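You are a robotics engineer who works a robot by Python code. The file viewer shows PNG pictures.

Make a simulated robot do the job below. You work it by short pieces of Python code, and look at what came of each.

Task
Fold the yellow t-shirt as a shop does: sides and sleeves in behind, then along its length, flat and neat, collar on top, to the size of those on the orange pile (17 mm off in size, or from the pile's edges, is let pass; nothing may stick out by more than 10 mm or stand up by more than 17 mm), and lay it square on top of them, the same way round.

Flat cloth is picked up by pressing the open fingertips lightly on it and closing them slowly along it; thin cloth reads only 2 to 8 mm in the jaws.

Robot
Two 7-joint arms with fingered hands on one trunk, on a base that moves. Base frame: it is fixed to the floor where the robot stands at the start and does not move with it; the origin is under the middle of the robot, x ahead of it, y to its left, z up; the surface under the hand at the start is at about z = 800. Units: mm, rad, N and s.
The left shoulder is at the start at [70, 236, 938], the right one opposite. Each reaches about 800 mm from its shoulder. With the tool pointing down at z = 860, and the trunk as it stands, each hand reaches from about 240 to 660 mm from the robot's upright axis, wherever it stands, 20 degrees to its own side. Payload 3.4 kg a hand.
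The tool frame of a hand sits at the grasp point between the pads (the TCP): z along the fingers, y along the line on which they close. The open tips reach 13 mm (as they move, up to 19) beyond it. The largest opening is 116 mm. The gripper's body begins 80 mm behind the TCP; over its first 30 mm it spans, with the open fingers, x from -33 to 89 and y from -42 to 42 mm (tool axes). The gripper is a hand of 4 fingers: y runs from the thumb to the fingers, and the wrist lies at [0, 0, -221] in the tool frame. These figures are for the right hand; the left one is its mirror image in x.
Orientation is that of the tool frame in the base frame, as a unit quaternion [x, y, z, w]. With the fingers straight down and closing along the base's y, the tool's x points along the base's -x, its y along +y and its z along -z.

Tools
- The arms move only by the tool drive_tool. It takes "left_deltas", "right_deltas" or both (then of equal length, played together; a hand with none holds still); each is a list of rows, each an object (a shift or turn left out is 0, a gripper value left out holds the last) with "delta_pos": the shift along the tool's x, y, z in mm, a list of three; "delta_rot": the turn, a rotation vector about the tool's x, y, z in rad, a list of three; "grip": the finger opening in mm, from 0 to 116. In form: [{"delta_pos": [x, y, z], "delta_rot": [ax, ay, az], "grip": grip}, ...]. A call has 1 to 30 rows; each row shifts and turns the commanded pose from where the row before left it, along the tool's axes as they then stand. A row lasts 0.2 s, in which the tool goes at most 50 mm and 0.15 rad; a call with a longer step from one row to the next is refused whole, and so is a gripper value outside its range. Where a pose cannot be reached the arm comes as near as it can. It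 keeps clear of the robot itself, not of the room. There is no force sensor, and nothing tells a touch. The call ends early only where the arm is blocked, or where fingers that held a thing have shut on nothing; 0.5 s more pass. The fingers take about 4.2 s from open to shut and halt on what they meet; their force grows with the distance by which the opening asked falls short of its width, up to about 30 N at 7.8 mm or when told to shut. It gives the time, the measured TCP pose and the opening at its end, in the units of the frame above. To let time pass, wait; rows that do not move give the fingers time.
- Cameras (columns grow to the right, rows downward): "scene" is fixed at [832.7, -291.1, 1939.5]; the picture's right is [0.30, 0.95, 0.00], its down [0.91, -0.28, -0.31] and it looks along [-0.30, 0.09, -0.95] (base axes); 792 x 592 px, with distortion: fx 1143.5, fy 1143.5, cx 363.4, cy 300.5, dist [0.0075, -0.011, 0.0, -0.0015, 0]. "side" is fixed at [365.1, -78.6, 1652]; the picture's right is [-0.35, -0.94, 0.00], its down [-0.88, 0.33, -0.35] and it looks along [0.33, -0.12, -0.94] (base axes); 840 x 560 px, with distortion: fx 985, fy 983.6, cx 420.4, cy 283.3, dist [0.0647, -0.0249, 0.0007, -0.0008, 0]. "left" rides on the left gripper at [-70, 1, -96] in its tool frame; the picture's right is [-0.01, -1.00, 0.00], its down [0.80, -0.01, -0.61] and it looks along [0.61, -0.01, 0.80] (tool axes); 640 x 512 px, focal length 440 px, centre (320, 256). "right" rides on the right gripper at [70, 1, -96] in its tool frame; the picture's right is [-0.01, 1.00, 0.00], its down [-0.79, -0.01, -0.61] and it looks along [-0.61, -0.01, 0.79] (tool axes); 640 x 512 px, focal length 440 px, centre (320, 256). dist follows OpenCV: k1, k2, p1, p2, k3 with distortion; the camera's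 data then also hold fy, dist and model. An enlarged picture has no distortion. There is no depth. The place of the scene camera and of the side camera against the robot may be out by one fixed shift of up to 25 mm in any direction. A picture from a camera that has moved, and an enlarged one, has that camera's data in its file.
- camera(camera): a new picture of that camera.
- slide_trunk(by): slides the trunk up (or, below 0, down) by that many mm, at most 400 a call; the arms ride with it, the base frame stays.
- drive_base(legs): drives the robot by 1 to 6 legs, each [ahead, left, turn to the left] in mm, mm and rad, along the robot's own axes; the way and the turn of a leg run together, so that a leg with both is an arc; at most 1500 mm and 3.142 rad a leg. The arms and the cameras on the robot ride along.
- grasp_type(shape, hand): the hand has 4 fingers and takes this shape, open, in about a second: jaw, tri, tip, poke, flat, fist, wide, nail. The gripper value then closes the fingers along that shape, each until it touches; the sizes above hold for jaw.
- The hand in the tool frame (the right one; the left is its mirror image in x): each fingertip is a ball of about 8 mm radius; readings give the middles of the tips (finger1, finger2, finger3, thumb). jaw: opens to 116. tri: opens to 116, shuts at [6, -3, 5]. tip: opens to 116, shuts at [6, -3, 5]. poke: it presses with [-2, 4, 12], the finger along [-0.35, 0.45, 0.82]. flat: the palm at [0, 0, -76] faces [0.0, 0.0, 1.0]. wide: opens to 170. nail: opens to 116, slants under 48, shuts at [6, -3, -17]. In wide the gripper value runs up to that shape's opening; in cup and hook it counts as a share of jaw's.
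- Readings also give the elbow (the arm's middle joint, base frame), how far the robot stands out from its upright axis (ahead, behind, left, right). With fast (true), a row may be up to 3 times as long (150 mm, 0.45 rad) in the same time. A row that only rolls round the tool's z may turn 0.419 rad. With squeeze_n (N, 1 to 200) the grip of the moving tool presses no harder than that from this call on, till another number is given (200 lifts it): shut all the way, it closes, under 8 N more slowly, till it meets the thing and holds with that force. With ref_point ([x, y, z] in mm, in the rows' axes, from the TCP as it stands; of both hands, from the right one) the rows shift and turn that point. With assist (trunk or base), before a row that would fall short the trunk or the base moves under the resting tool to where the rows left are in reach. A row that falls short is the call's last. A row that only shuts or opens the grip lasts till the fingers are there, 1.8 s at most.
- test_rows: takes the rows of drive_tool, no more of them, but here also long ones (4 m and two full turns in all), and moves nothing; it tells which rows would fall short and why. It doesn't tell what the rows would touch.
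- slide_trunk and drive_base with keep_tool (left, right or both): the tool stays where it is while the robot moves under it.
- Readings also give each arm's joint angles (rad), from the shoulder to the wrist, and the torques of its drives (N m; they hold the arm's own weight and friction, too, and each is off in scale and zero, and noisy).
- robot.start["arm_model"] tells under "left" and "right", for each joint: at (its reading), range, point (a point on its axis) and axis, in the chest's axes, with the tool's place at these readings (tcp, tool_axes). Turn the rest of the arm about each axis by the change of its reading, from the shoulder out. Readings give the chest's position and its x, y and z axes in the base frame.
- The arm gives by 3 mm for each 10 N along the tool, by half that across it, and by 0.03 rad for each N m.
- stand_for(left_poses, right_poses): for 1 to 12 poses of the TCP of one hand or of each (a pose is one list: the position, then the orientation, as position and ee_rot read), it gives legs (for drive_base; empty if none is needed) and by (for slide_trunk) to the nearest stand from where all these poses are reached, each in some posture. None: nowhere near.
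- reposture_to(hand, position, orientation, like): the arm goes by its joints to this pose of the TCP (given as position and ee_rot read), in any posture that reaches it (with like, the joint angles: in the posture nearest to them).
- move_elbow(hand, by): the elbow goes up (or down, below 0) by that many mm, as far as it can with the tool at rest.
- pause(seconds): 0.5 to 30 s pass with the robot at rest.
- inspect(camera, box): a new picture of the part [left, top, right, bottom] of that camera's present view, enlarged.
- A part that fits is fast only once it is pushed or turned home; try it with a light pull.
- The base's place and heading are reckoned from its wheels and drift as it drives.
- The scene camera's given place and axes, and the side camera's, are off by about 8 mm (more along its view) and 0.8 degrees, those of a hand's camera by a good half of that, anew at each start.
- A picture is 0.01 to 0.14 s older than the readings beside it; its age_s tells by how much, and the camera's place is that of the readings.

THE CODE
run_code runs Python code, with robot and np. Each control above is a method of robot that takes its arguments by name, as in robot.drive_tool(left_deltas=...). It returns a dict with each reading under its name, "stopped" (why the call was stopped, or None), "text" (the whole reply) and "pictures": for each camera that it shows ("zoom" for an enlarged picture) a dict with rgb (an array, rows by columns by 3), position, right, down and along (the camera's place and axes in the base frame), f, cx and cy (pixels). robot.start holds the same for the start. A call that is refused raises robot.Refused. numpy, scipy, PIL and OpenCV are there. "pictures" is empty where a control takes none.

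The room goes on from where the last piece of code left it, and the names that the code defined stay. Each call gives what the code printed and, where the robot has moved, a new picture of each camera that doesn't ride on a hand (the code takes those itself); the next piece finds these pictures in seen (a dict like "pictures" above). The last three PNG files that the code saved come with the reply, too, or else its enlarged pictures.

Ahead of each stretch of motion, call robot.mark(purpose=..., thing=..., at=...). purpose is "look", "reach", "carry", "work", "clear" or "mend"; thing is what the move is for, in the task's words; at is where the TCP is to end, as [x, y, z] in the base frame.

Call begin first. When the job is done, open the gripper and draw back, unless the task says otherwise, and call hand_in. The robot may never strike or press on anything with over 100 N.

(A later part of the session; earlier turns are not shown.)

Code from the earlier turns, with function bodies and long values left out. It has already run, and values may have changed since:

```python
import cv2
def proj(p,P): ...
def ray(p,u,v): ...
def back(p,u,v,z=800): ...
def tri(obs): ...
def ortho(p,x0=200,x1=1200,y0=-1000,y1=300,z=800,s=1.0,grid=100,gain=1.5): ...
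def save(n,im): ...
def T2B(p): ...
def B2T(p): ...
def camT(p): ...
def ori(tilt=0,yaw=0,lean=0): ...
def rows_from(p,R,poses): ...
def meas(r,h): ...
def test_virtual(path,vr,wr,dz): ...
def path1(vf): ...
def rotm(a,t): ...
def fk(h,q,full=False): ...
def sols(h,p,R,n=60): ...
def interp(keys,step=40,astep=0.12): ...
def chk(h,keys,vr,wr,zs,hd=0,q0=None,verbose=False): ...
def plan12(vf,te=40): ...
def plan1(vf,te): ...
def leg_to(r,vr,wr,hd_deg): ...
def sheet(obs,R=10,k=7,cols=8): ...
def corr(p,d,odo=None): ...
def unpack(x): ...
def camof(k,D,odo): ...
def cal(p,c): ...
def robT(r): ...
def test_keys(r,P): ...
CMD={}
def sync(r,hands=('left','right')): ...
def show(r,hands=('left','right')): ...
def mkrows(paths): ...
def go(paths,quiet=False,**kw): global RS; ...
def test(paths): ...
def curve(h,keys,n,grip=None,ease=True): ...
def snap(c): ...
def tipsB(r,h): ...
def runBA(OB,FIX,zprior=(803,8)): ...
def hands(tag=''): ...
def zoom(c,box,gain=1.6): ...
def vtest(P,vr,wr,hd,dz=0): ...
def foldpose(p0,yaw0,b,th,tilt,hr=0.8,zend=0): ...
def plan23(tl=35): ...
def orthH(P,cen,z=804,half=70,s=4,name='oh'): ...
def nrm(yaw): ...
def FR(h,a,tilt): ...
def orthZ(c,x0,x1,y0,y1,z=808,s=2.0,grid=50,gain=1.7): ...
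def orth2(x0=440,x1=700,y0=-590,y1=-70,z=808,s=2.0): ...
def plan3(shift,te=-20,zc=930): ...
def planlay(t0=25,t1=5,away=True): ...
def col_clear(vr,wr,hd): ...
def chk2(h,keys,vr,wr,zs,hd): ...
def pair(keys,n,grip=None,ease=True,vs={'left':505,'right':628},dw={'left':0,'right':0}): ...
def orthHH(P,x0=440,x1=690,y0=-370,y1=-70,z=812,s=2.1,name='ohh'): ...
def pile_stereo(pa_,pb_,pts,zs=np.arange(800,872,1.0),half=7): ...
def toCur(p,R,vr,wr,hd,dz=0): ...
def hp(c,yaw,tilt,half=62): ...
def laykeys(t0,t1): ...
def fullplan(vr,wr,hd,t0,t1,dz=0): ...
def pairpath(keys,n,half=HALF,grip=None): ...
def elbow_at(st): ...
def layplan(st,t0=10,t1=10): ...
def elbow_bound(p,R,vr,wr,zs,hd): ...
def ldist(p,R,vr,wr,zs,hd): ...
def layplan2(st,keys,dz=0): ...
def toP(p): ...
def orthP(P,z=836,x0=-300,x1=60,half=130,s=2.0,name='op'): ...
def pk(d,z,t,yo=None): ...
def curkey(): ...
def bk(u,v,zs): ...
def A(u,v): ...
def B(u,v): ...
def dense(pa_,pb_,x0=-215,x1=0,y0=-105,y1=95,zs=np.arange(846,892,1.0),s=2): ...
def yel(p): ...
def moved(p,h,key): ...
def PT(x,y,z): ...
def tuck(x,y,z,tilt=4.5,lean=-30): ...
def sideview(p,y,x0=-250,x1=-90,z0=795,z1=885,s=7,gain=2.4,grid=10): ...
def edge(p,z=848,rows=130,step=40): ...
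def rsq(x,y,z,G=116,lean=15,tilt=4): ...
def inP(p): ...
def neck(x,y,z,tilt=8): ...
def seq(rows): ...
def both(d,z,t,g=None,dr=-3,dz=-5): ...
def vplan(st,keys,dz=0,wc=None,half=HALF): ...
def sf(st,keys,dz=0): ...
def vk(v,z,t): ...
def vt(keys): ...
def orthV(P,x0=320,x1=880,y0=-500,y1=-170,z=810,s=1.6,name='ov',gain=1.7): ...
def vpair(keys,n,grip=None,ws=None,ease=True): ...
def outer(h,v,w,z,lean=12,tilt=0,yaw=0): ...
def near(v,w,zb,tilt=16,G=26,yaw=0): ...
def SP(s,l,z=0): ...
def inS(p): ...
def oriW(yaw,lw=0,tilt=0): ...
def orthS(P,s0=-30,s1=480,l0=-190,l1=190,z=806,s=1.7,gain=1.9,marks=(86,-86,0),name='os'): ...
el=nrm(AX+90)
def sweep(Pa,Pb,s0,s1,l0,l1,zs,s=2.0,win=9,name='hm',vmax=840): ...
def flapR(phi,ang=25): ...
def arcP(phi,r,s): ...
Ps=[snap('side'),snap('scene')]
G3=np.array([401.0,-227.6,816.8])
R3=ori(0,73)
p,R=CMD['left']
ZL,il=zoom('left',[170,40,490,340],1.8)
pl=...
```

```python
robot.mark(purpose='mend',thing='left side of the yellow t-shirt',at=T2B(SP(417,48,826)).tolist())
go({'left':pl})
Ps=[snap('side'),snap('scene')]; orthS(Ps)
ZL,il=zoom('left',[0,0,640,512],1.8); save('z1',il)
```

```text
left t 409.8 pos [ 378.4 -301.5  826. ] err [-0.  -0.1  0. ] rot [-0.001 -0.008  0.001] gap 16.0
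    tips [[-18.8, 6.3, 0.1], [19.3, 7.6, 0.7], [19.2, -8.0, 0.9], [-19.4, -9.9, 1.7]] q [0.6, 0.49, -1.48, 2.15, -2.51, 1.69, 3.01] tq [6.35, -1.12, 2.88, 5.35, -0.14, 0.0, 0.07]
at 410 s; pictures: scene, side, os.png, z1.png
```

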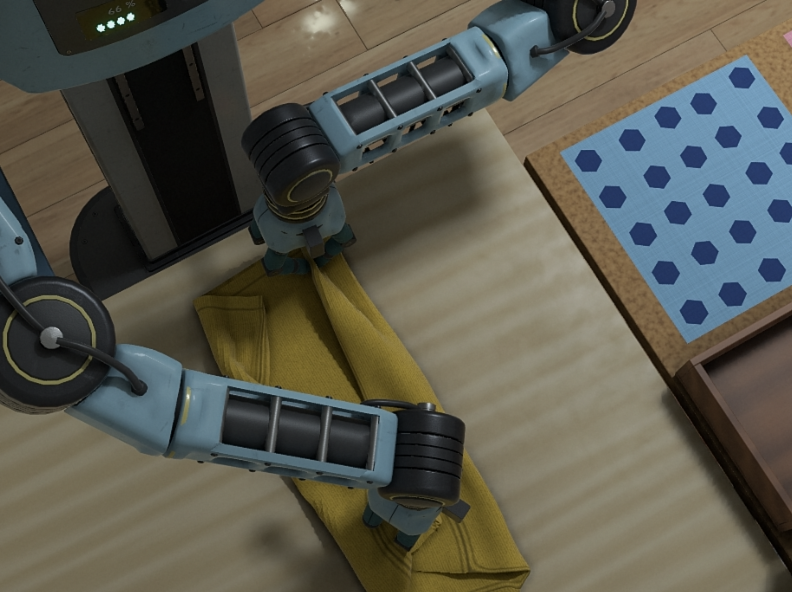

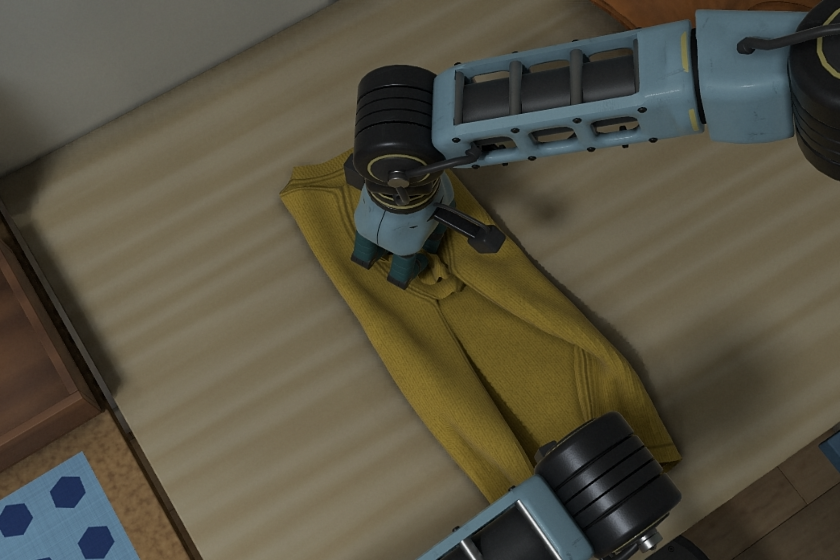

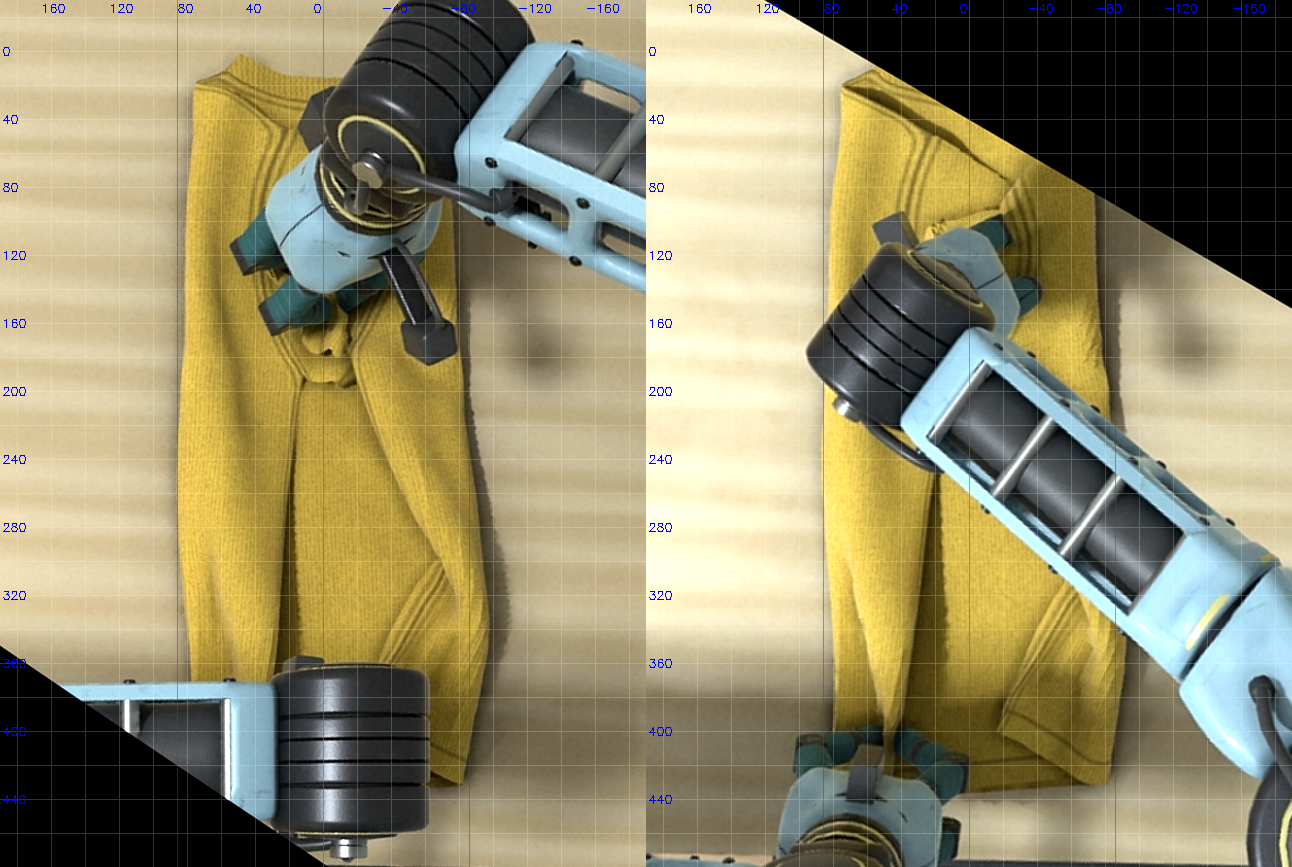

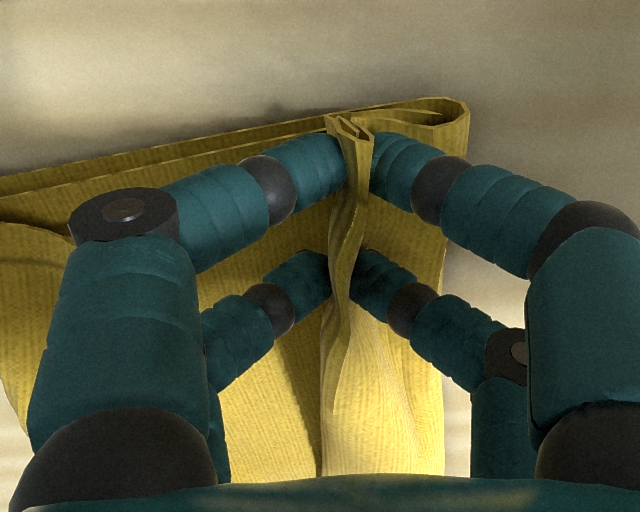

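```python
p,R=CMD['left']
pl=[(p+el*1,R,10),(p+el*3-[0,0,1],R,20),(p+el*4-[0,0,1],R,28)]
go({'left':pl},quiet=True)
ZL,il=zoom('left',[120,20,540,360],1.8); save('z1',il)
```

```text
at 411 s; pictures: scene, side, z1.png
```

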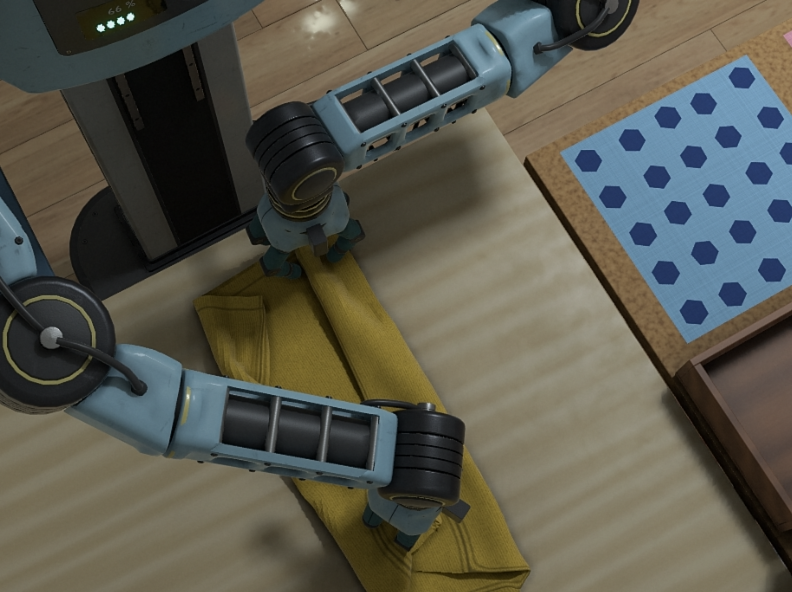

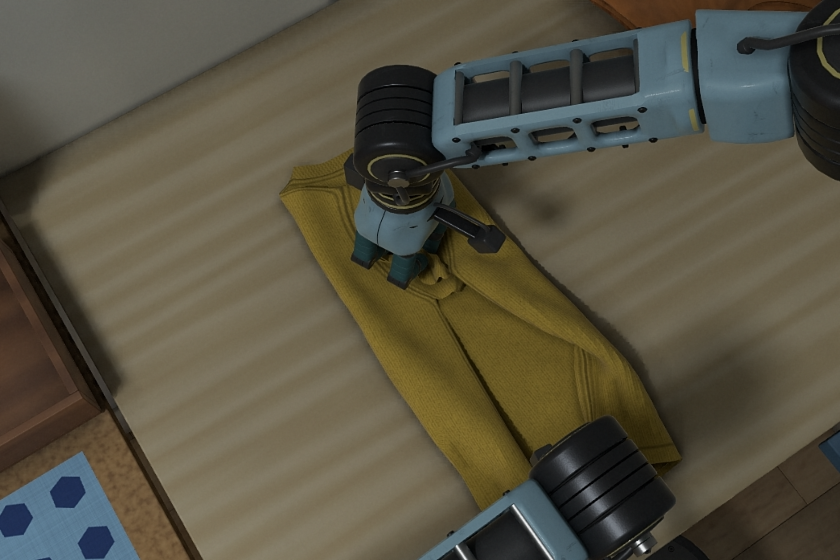

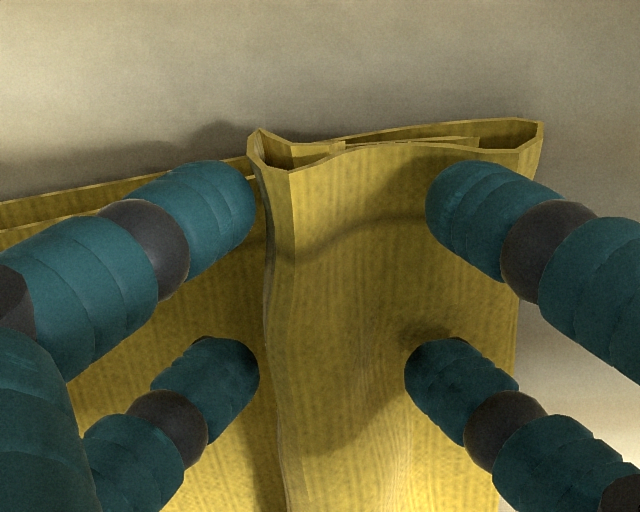

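```python
p,R=CMD['left']
pl=curve('left',[(SP(417,49,822.5),R),(SP(418,28,822),ori(0,83)),(SP(419,6,822),ori(0,80))],8,28)
print(test({'left':pl}))
go({'left':pl})
ZL,il=zoom('left',[60,0,640,460],1.8); save('z1',il)
Ps=[snap('side'),snap('scene')]; orthS(Ps)
```

```text
every row is in reach
left t 413.0 pos [ 378.5 -343.2  822.3] err [0.7 0.2 0.3] rot [ 0.003 -0.005  0.004] gap 29.1
    tips [[-19.4, 21.9, 3.1], [19.4, 21.7, 5.4], [19.1, -21.8, 4.4], [-19.0, -21.2, 4.6]] q [0.61, 0.33, -1.5, 2.03, -2.51, 1.71, 2.97] tq [6.39, -2.55, 2.99, 4.84, -0.14, -0.01, -0.01]
at 413 s; pictures: scene, side, z1.png, os.png
```

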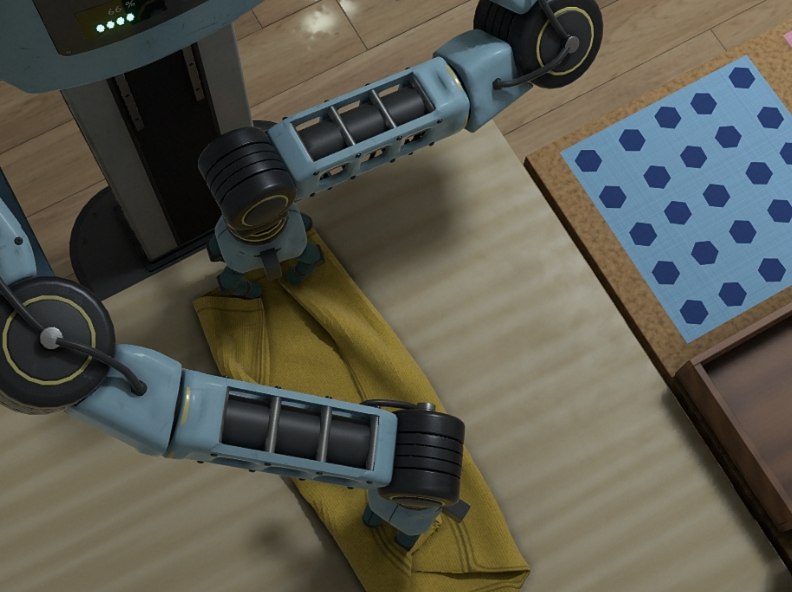

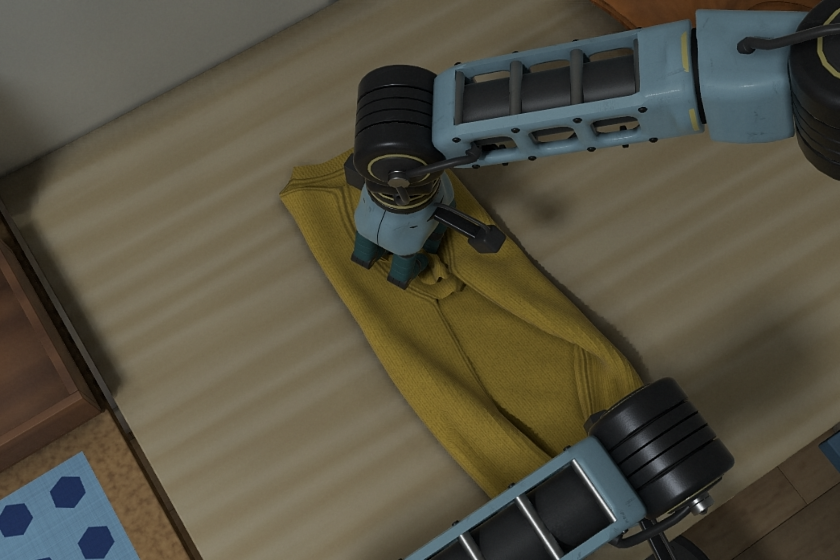

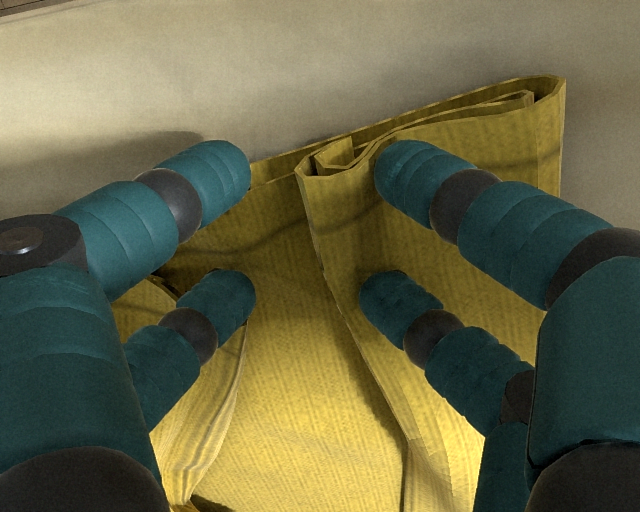

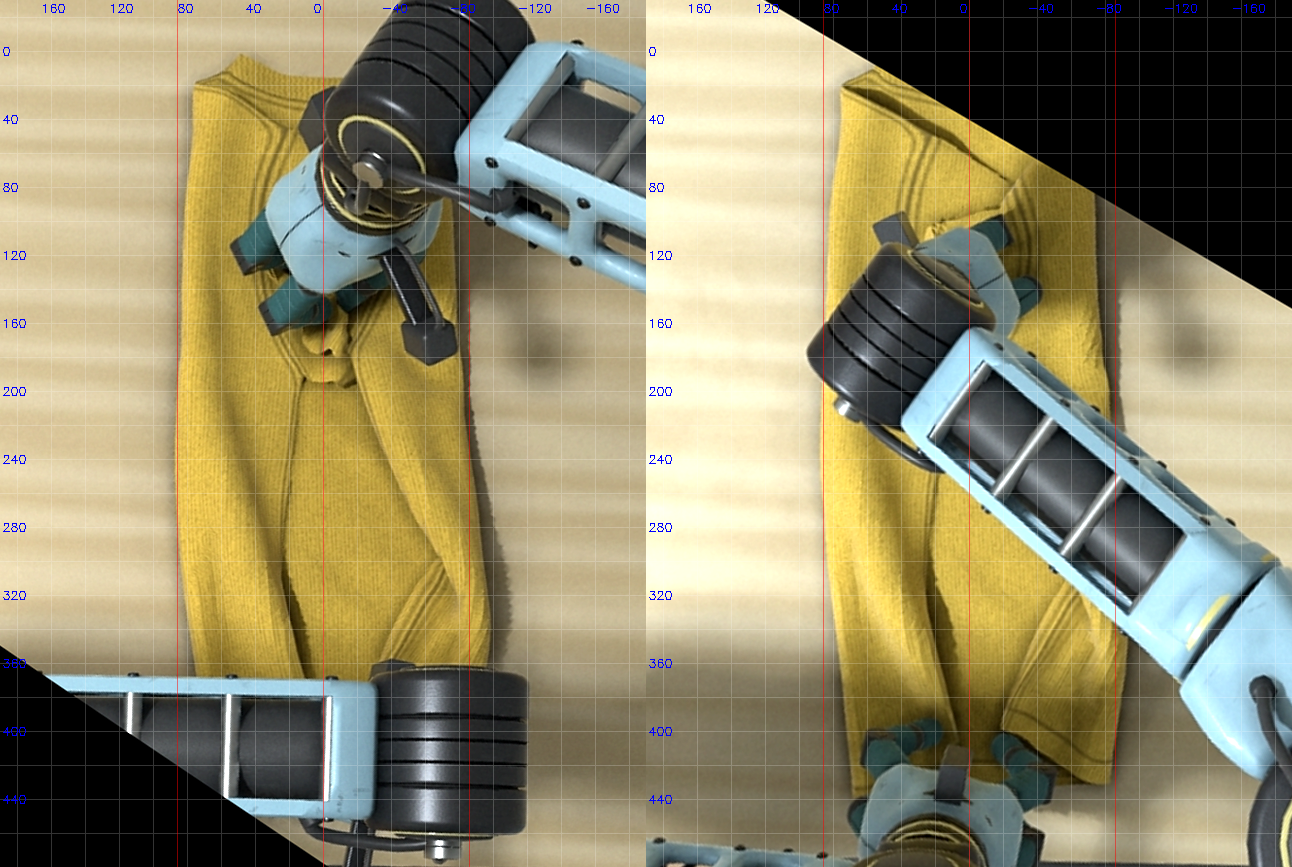

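```python
p,R=CMD['left']
G4=SP(374,-53,817.8); R4=ori(0,65)
robot.mark(purpose='mend',thing='right side of the yellow t-shirt',at=T2B(G4).tolist())
pl=curve('left',[(SP(419,32,822.3),ori(0,82))],5,28)
save_=CMD['left']; CMD['left']=pl[-1][:2]
p2=curve('left',[(SP(418,33,842),ori(0,81)),(SP(400,0,862),ori(0,74)),(G4+[0,0,32],R4)],10,None); CMD['left']=save_
p2=[(a,b,g) for (a,b,_),g in zip(p2,[28,28,28,24,20,16,13,13,13,13])]
print(test({'left':pl+p2+[(G4,R4,13),(SP(417,-31,817.8),ori(0,85),13)]}))
go({'left':pl+p2})
ZL,il=zoom('left',[0,0,640,512],1.8); save('z1',il)
Ps=[snap('side'),snap('scene')]; orthS(Ps)
```

```text
every row is in reach
left t 416.4 pos [ 424.9 -400.6  849.8] err [0.2 0.3 0. ] rot [ 0.001 -0.009  0.003] gap 12.2
    tips [[-18.7, 14.8, 4.5], [18.4, 13.5, 5.4], [18.5, -13.4, 4.5], [-18.6, -14.1, 4.6]] q [0.75, 0.11, -1.46, 1.8, -2.38, 1.73, 2.68] tq [9.07, -3.49, 4.1, 3.99, -0.21, 0.01, -0.04]
at 416 s; pictures: scene, side, z1.png, os.png
```

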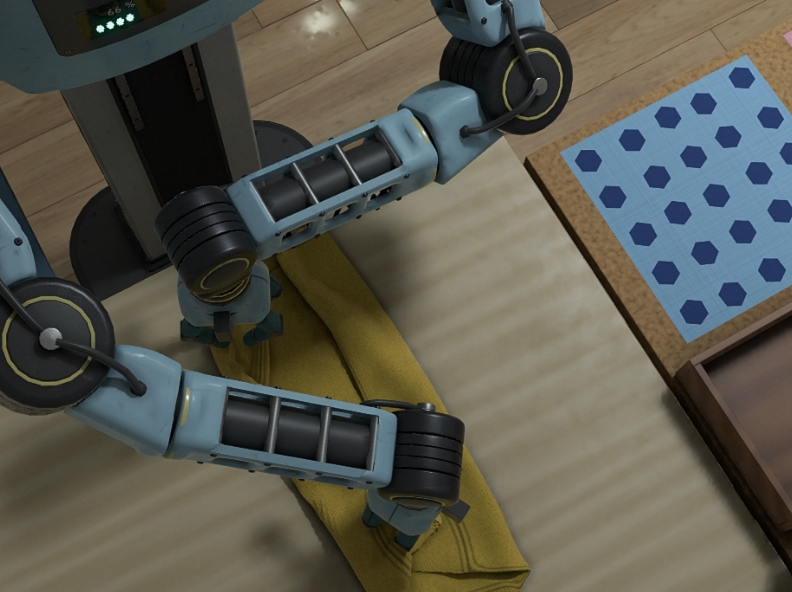

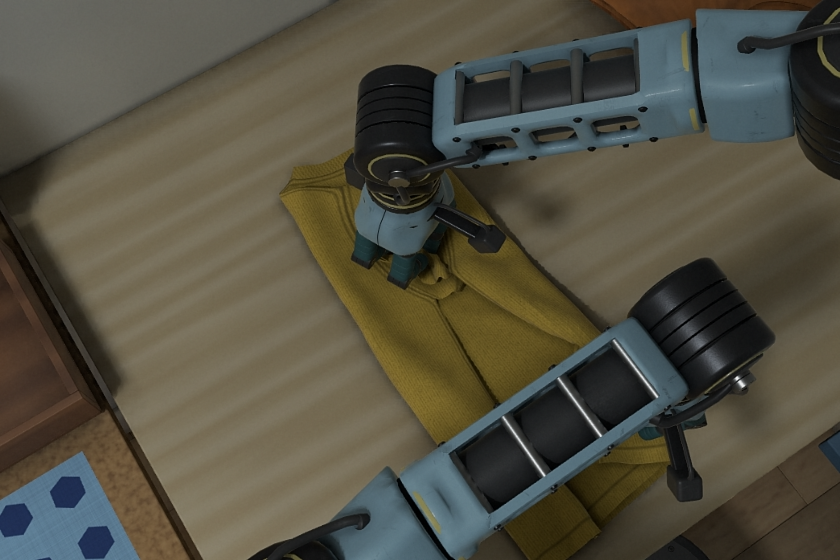

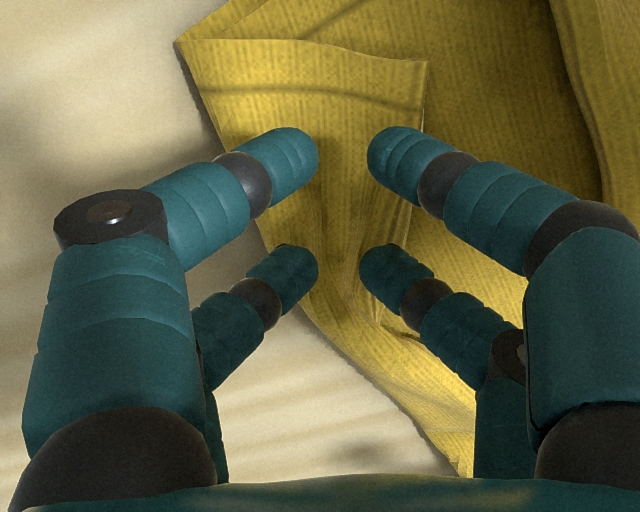

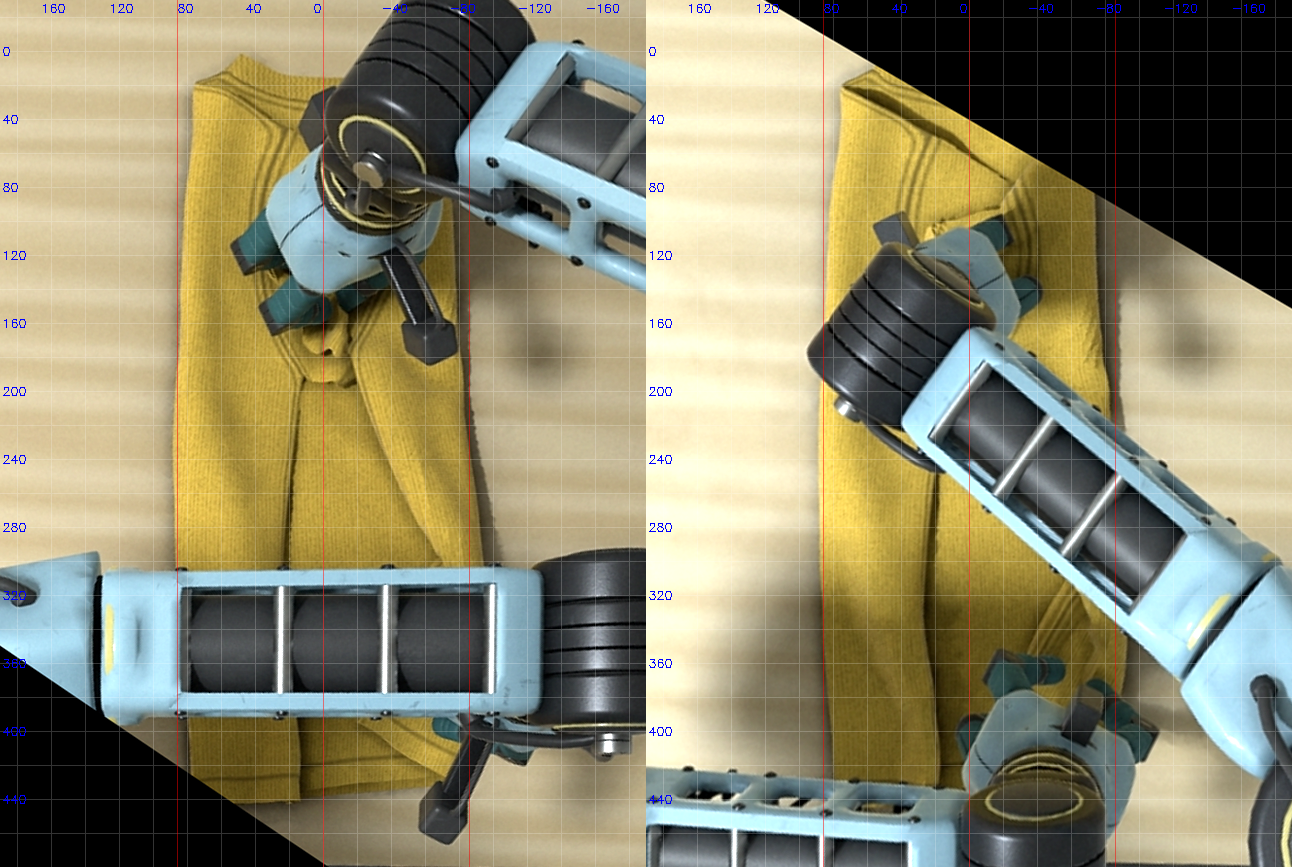

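```python
im=il.copy()
for x in (19,-19):
    for y in (14,-14):
        q=G4+R4@[x,y,13]; uv=proj(ZL,q+[0,0,2]); cv2.circle(im,(int(uv[0]),int(uv[1])),5,(255,0,0),2); print(inS(q))
save('z1',im)
for n,(u,v,z) in dict(corner=(428,61,806),fold=(174,42,803),kink=(415,338,810)).items(): X=back(ZL,u,v,z); print(n,X.round(1),inS(X))
```

```text
[363.4 -74.1]
[350.7 -49.1]
[397.3 -56.9]
[384.6 -31.9]
corner [ 407.5 -362.9  806. ] [389.9 -14.4]
fold [ 370.9 -431.5  803. ] [428.7 -81.8]
kink [ 523.1 -402.8  810. ] [275.7 -58.1]
at 416 s; pictures: z1.png
```

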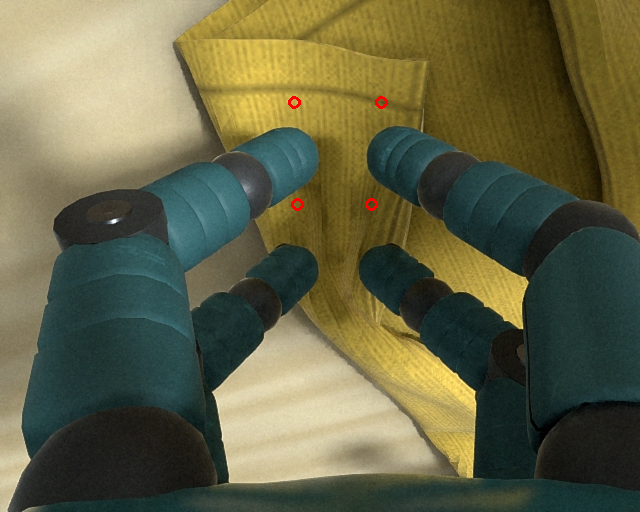

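```python
G4=SP(373,-49,818.6)
pl=curve('left',[(G4+[0,0,6],R4),(G4,R4)],5,13)
save_=CMD['left']; CMD['left']=pl[-1][:2]
p2=curve('left',[(SP(391,-37,818.4),ori(0,76)),(SP(410,-29,818.4),ori(0,86))],9,13); CMD['left']=save_
go({'left':pl+p2})
ZL,il=zoom('left',[0,0,640,512],1.8); save('z1',il)
Ps=[snap('side'),snap('scene')]; orthS(Ps)
```

```text
left t 419.8 pos [ 388.5 -377.5  819. ] err [0.6 0.6 0.6] rot [ 0.004 -0.003  0.005] gap 13.0
    tips [[-19.1, 14.7, 4.7], [18.4, 13.5, 5.4], [18.5, -13.4, 4.5], [-19.1, -15.3, 5.5]] q [0.56, 0.2, -1.45, 1.9, -2.56, 1.74, 3.02] tq [5.79, -2.47, 2.68, 4.95, 0.19, 0.2, 0.02]
at 420 s; pictures: scene, side, z1.png, os.png
```

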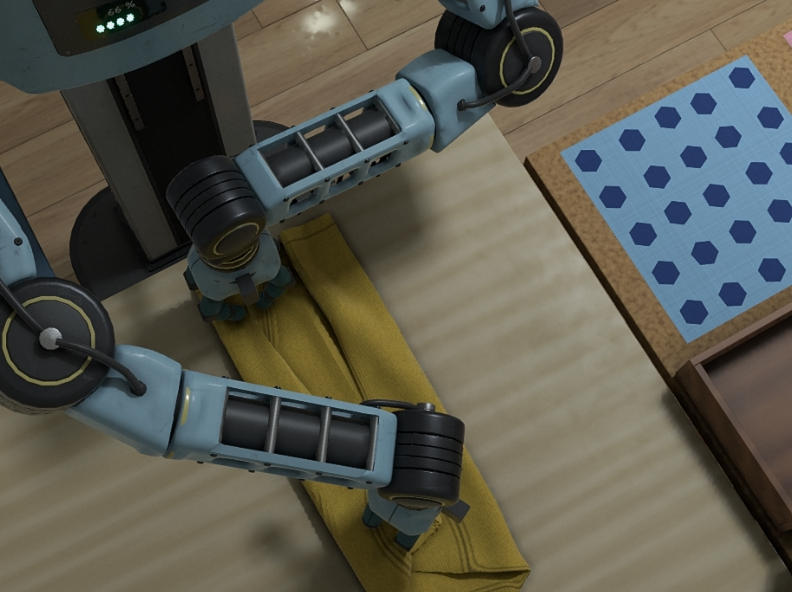

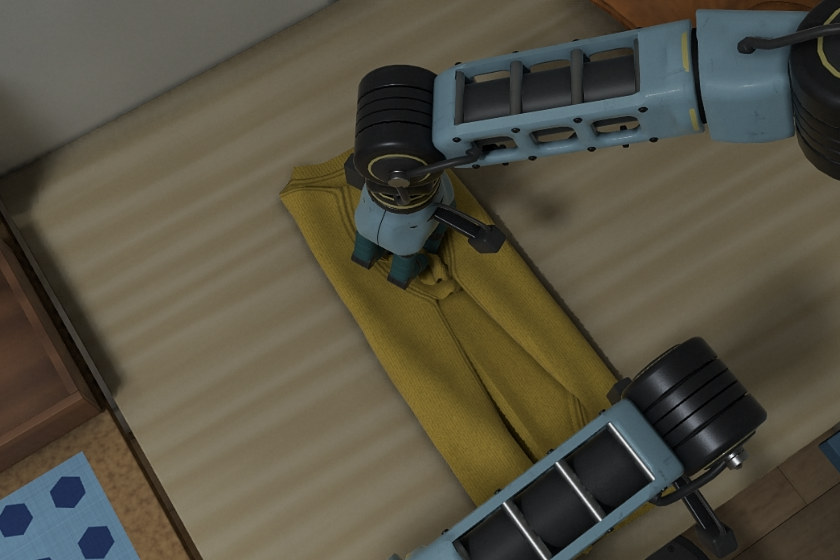

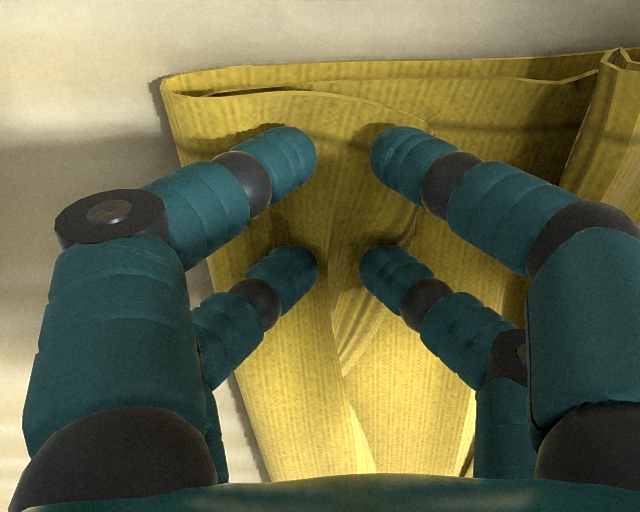

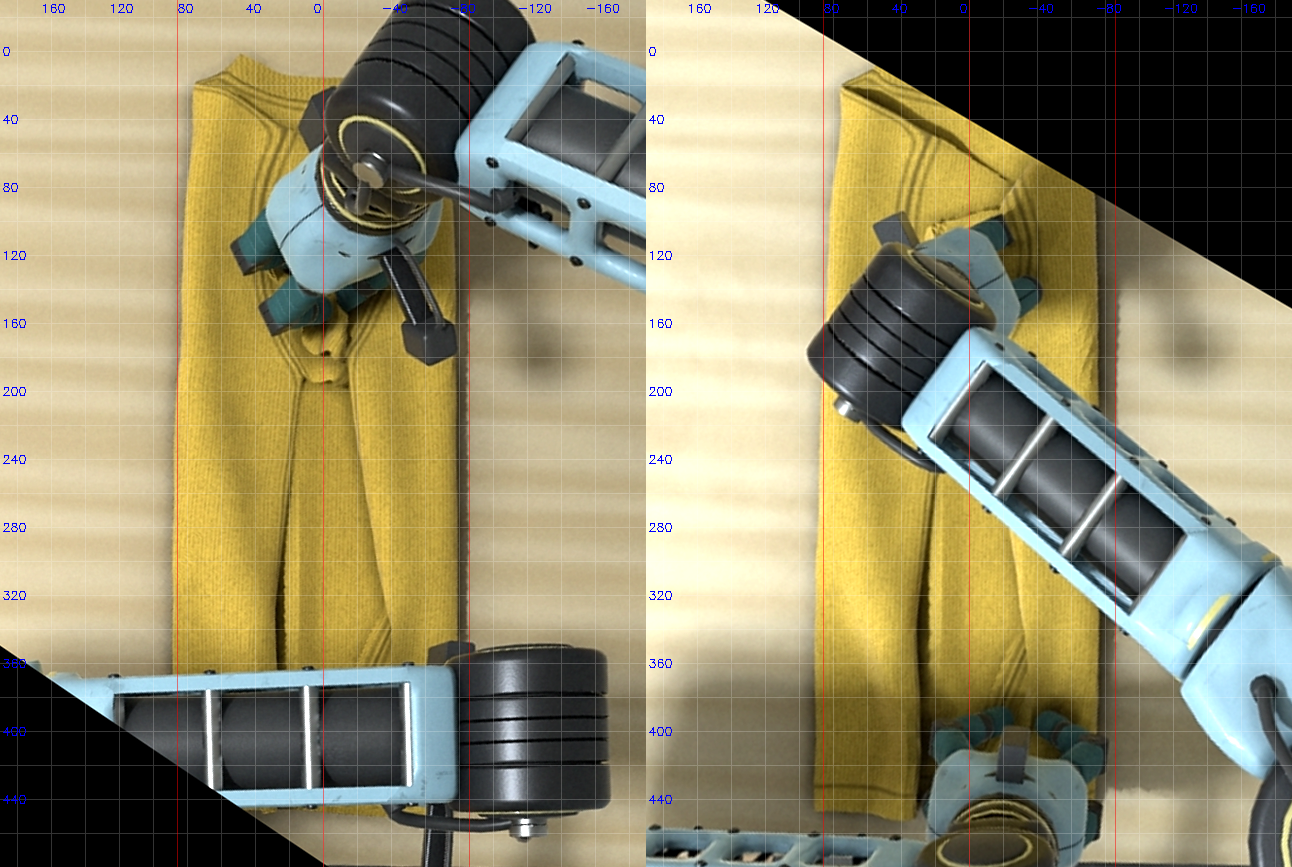

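```python
p,R=CMD['right']; print(inS(p))
robot.mark(purpose='mend',thing='right sleeve of the yellow t-shirt',at=T2B(SP(125,-45,880)).tolist())
q=p-el*13+[0,0,11]
pr=[(p+[0,0,6],R,0),(p-el*5+[0,0,11],R,0),(p-el*11+[0,0,12],R,0),(q,R,8),(q+el*3,R,16),(q+el*5,R,22)]
save_=CMD['right']; CMD['right']=pr[-1][:2]
pr+=curve('right',[(q+el*5+[0,0,25],R),(SP(150,-50,885),ori(14,-40))],9,22); CMD['right']=save_
go({'right':pr})
Ps=[snap('side'),snap('scene')]; orthS(Ps)
ZR,ir=zoom('right',[0,0,640,512],1.7); save('z2',ir)
ZA,ia=zoom('scene',[300,440,520,592],2.0); save('z1',ia)
```

```text
[137.  12.]
right t 423.7 pos [ 648.1 -390.8  885.2] err [-0.3 -0.3  0.2] rot [ 0.002 -0.004 -0.007] gap 23.2
    tips [[19.3, 18.6, 5.5], [-18.4, 19.3, 5.6], [-19.3, -19.4, 3.9], [19.3, -19.2, 3.8]] q [1.52, 0.25, -1.95, 1.46, -1.82, 1.28, 2.04] tq [11.6, 0.13, 5.52, -0.84, -0.32, -0.04, 0.04]
at 424 s; pictures: scene, side, os.png, z2.png, z1.png
```

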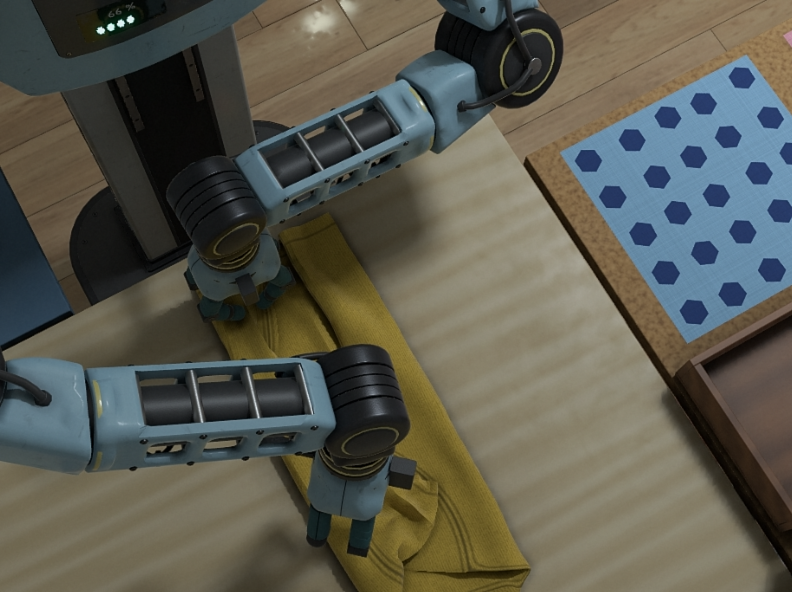

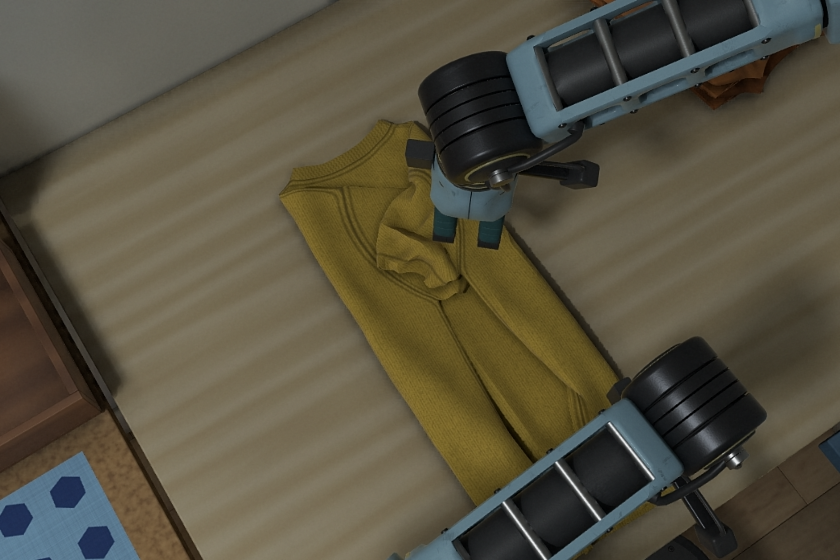

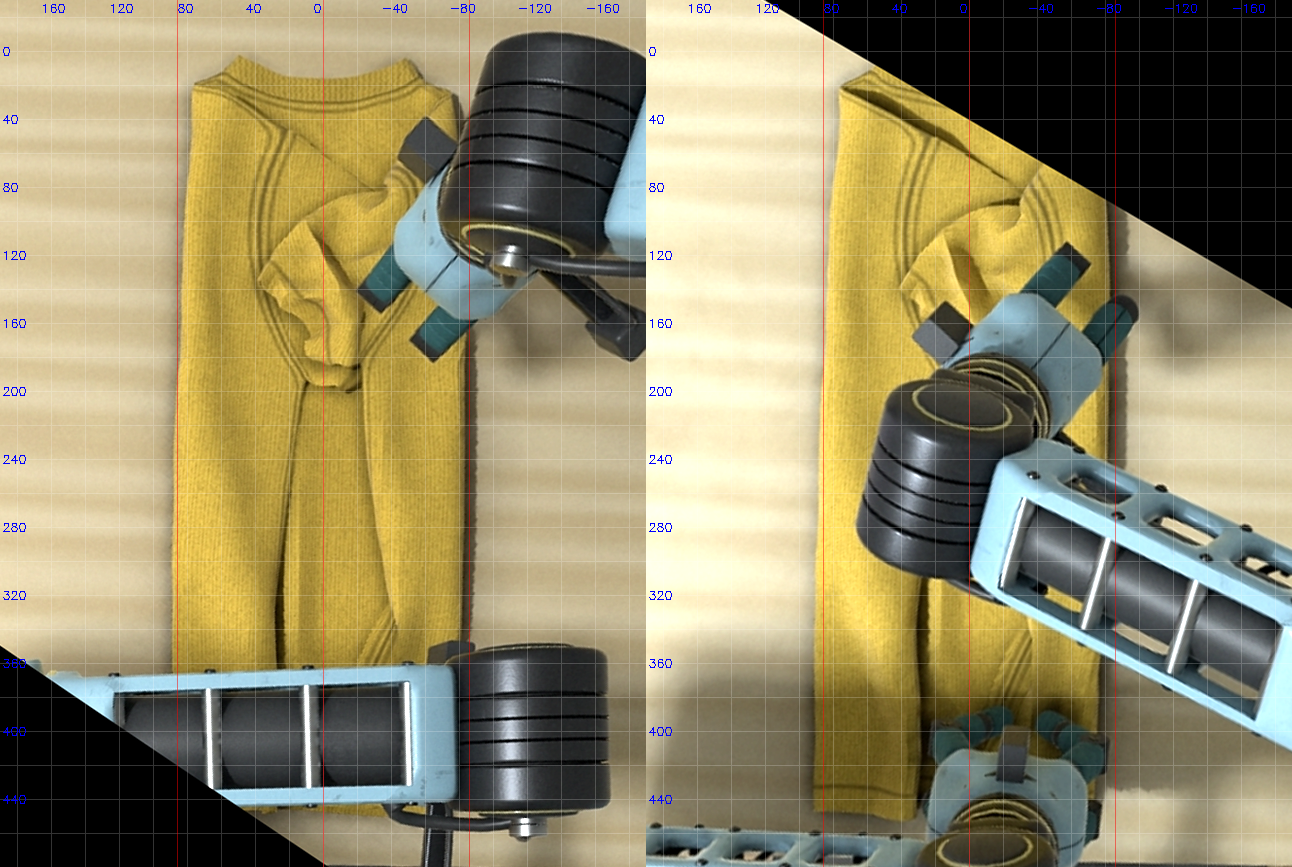

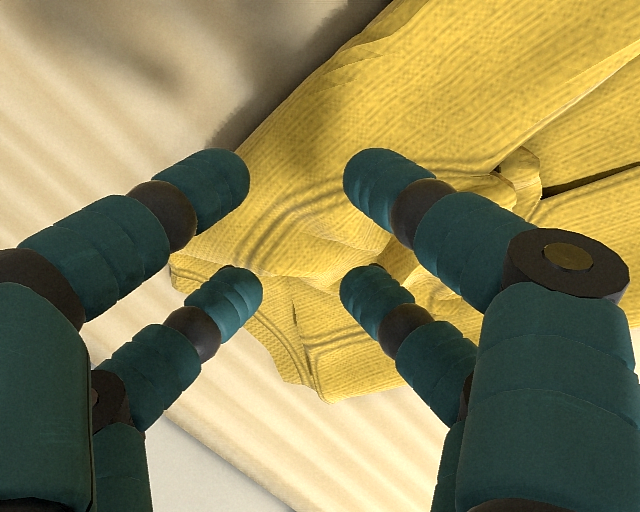

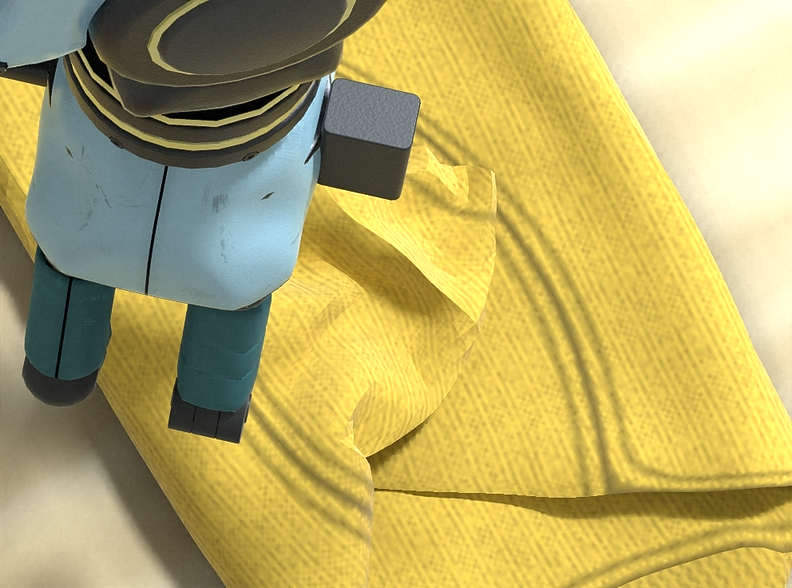

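```python
def hmap(Pa,Pb,s0,s1,l0,l1,zs=np.arange(798,850,1.0),step=10,q=0.5):
    S,L,H,Q=sweep(Pa,Pb,s0,s1,l0,l1,zs); k=int(step*2)
    print('     '+' '.join('%4d'%l for l in L[0,::k]))
    for i in range(0,S.shape[0],k): print('%4d '%S[i,0]+' '.join('%4d'%(H[i,j]-800) if Q[i,j]>q else '   .' for j in range(0,S.shape[1],k)))
ZB,ib=zoom('side',[320,140,500,320],2.0); save('z2',ib)
hmap(ZB,ZA,60,200,-90,70)
ZR,ir=zoom('right',[150,130,470,420],1.7); save('z1',ir)
hmap(ZR,ZA,60,160,-90,0)
```

```text
70   60   50   40   30   20   10    0  -10  -20  -30  -40  -50  -60  -70  -80
  60   14   13    9    8    8    9    .    5    4    4    4   -1   46   46   45   44
  70   14   12    8    6    6    7    8    .    4    4    3    .   46   45   44   43
  80   13   11    7    6    6    7    7    7    .    .    .    .    .    .   44   43
  90   13   10    7    6    6    7    7    .    .    .    .    .   33    .    .    .
 100   12   10    7    6    6    7    .   17   17    .    .   34    .    .    .    .
 110   13   10    7    7    7   22   23   16   16    .    .    .    .    .    .    .
 120   13    9    7    7    7   25   26   15   16    .    .    .    .    .    .    .
 130   13   10    8    7    .   15   29   30   18    .    .    .    .    .    .    .
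 140   14   10    8    .   16    .    .   32   19    .    .    .    .    .    .    .
 150   15   10    8    7    .    .    .    .    .    .    .    .    .    .    .    .
 160   15    9    8    7    .    .    .    .    .    .    .    .    .    .    .    .
 170    9    9    8    .    .    .    .    .    .    .    .    .    .    .    .   -2
 180    9    8    7    6    .    .    .    .    .    .    .    .    .    .    .    .
 190    9    8    6    5    .    .    .   15    .    .    .    .    .    .    .    .
        0  -10  -20  -30  -40  -50  -60  -70  -80
  60    .    .    .    .    .    .    .    .    .
  70    .    .    .    .    .    .    .    .    .
  80    .    .    .    .    .    .    .    .    .
  90    .    .    .    .    .    .    .    .    .
 100    .    .    .    .    .    .    .    .    .
 110    .    .    .    .    .    .    .    .    .
 120    .    .   -1    .    .    .    .    .    .
 130    .    .    .    .    .    .    .    .    .
 140    .    .    .    .    .    .    .    .    .
 150    .    .    .    .    .    .    .   48   49
at 424 s; pictures: z2.png, z1.png
```

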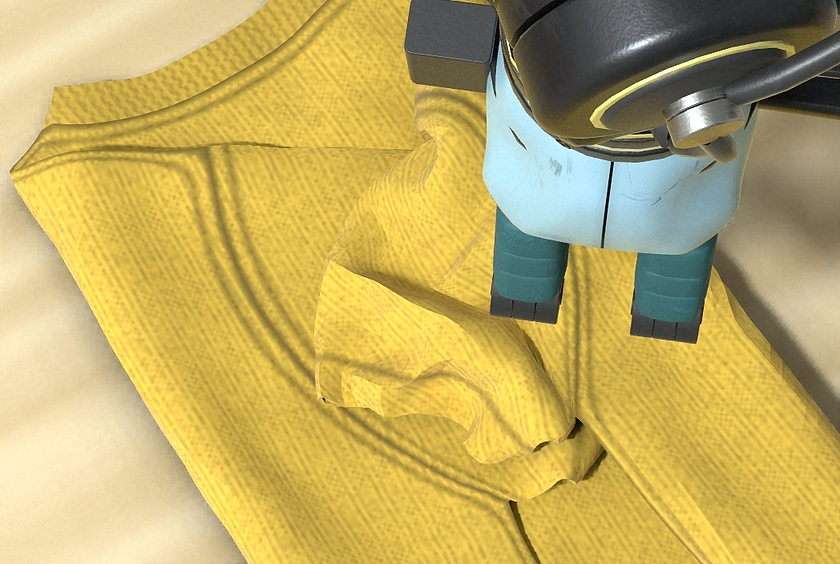

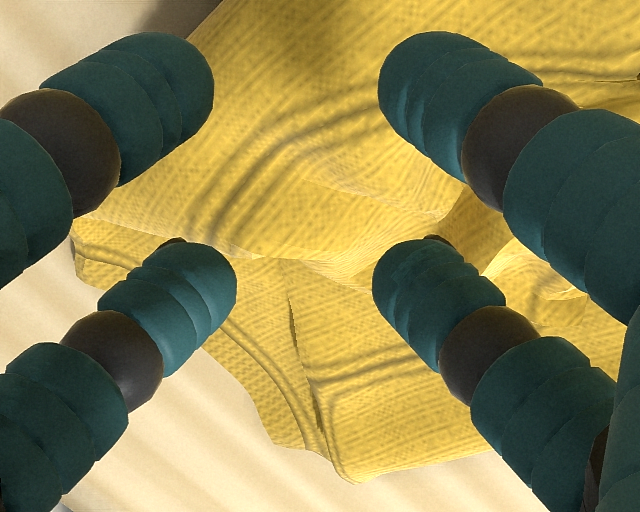

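```python
robot.mark(purpose='mend',thing='right shoulder of the yellow t-shirt',at=T2B(SP(88,-46,825)).tolist())
R5=ori(0,-22)
pr=curve('right',[(SP(118,-44,856),ori(3,-24)),(SP(112,-43,826),R5)],7,13)
save_=CMD['right']; CMD['right']=pr[-1][:2]
pr+=curve('right',[(SP(88,-45,825),R5)],5,13); CMD['right']=pr[-1][:2]
R6=ori(0,-67.6); G6=SP(148,0,824)
p3=curve('right',[(SP(88,-45,848),R5),(SP(120,-22,866),ori(0,-45)),(G6+[0,0,34],R6)],11,None); CMD['right']=save_
pr+=[(a,b,g) for (a,b,_),g in zip(p3,[13,13,13,13,16,20,24,26,26,26,26])]
print(test({'right':pr}))
go({'right':pr})
Ps=[snap('side'),snap('scene')]; orthS(Ps)
ZR,ir=zoom('right',[0,0,640,512],1.7); save('z2',ir)
ZA,ia=zoom('scene',[300,440,520,592],2.0); save('z1',ia)
```

```text
every row is in reach
right t 428.7 pos [ 649.8 -342.   858.4] err [ 1.  -1.5  0.4] rot [-0.001 -0.008 -0.   ] gap 24.3
    tips [[19.0, 21.6, 4.6], [-18.1, 21.4, 5.2], [-18.8, -21.6, 4.8], [19.1, -21.2, 5.2]] q [1.39, 0.13, -1.85, 1.15, -1.63, 1.22, 2.26] tq [12.1, -1.44, 5.51, -0.49, -0.06, -0.1, 0.08]
at 429 s; pictures: scene, side, os.png, z2.png, z1.png
```

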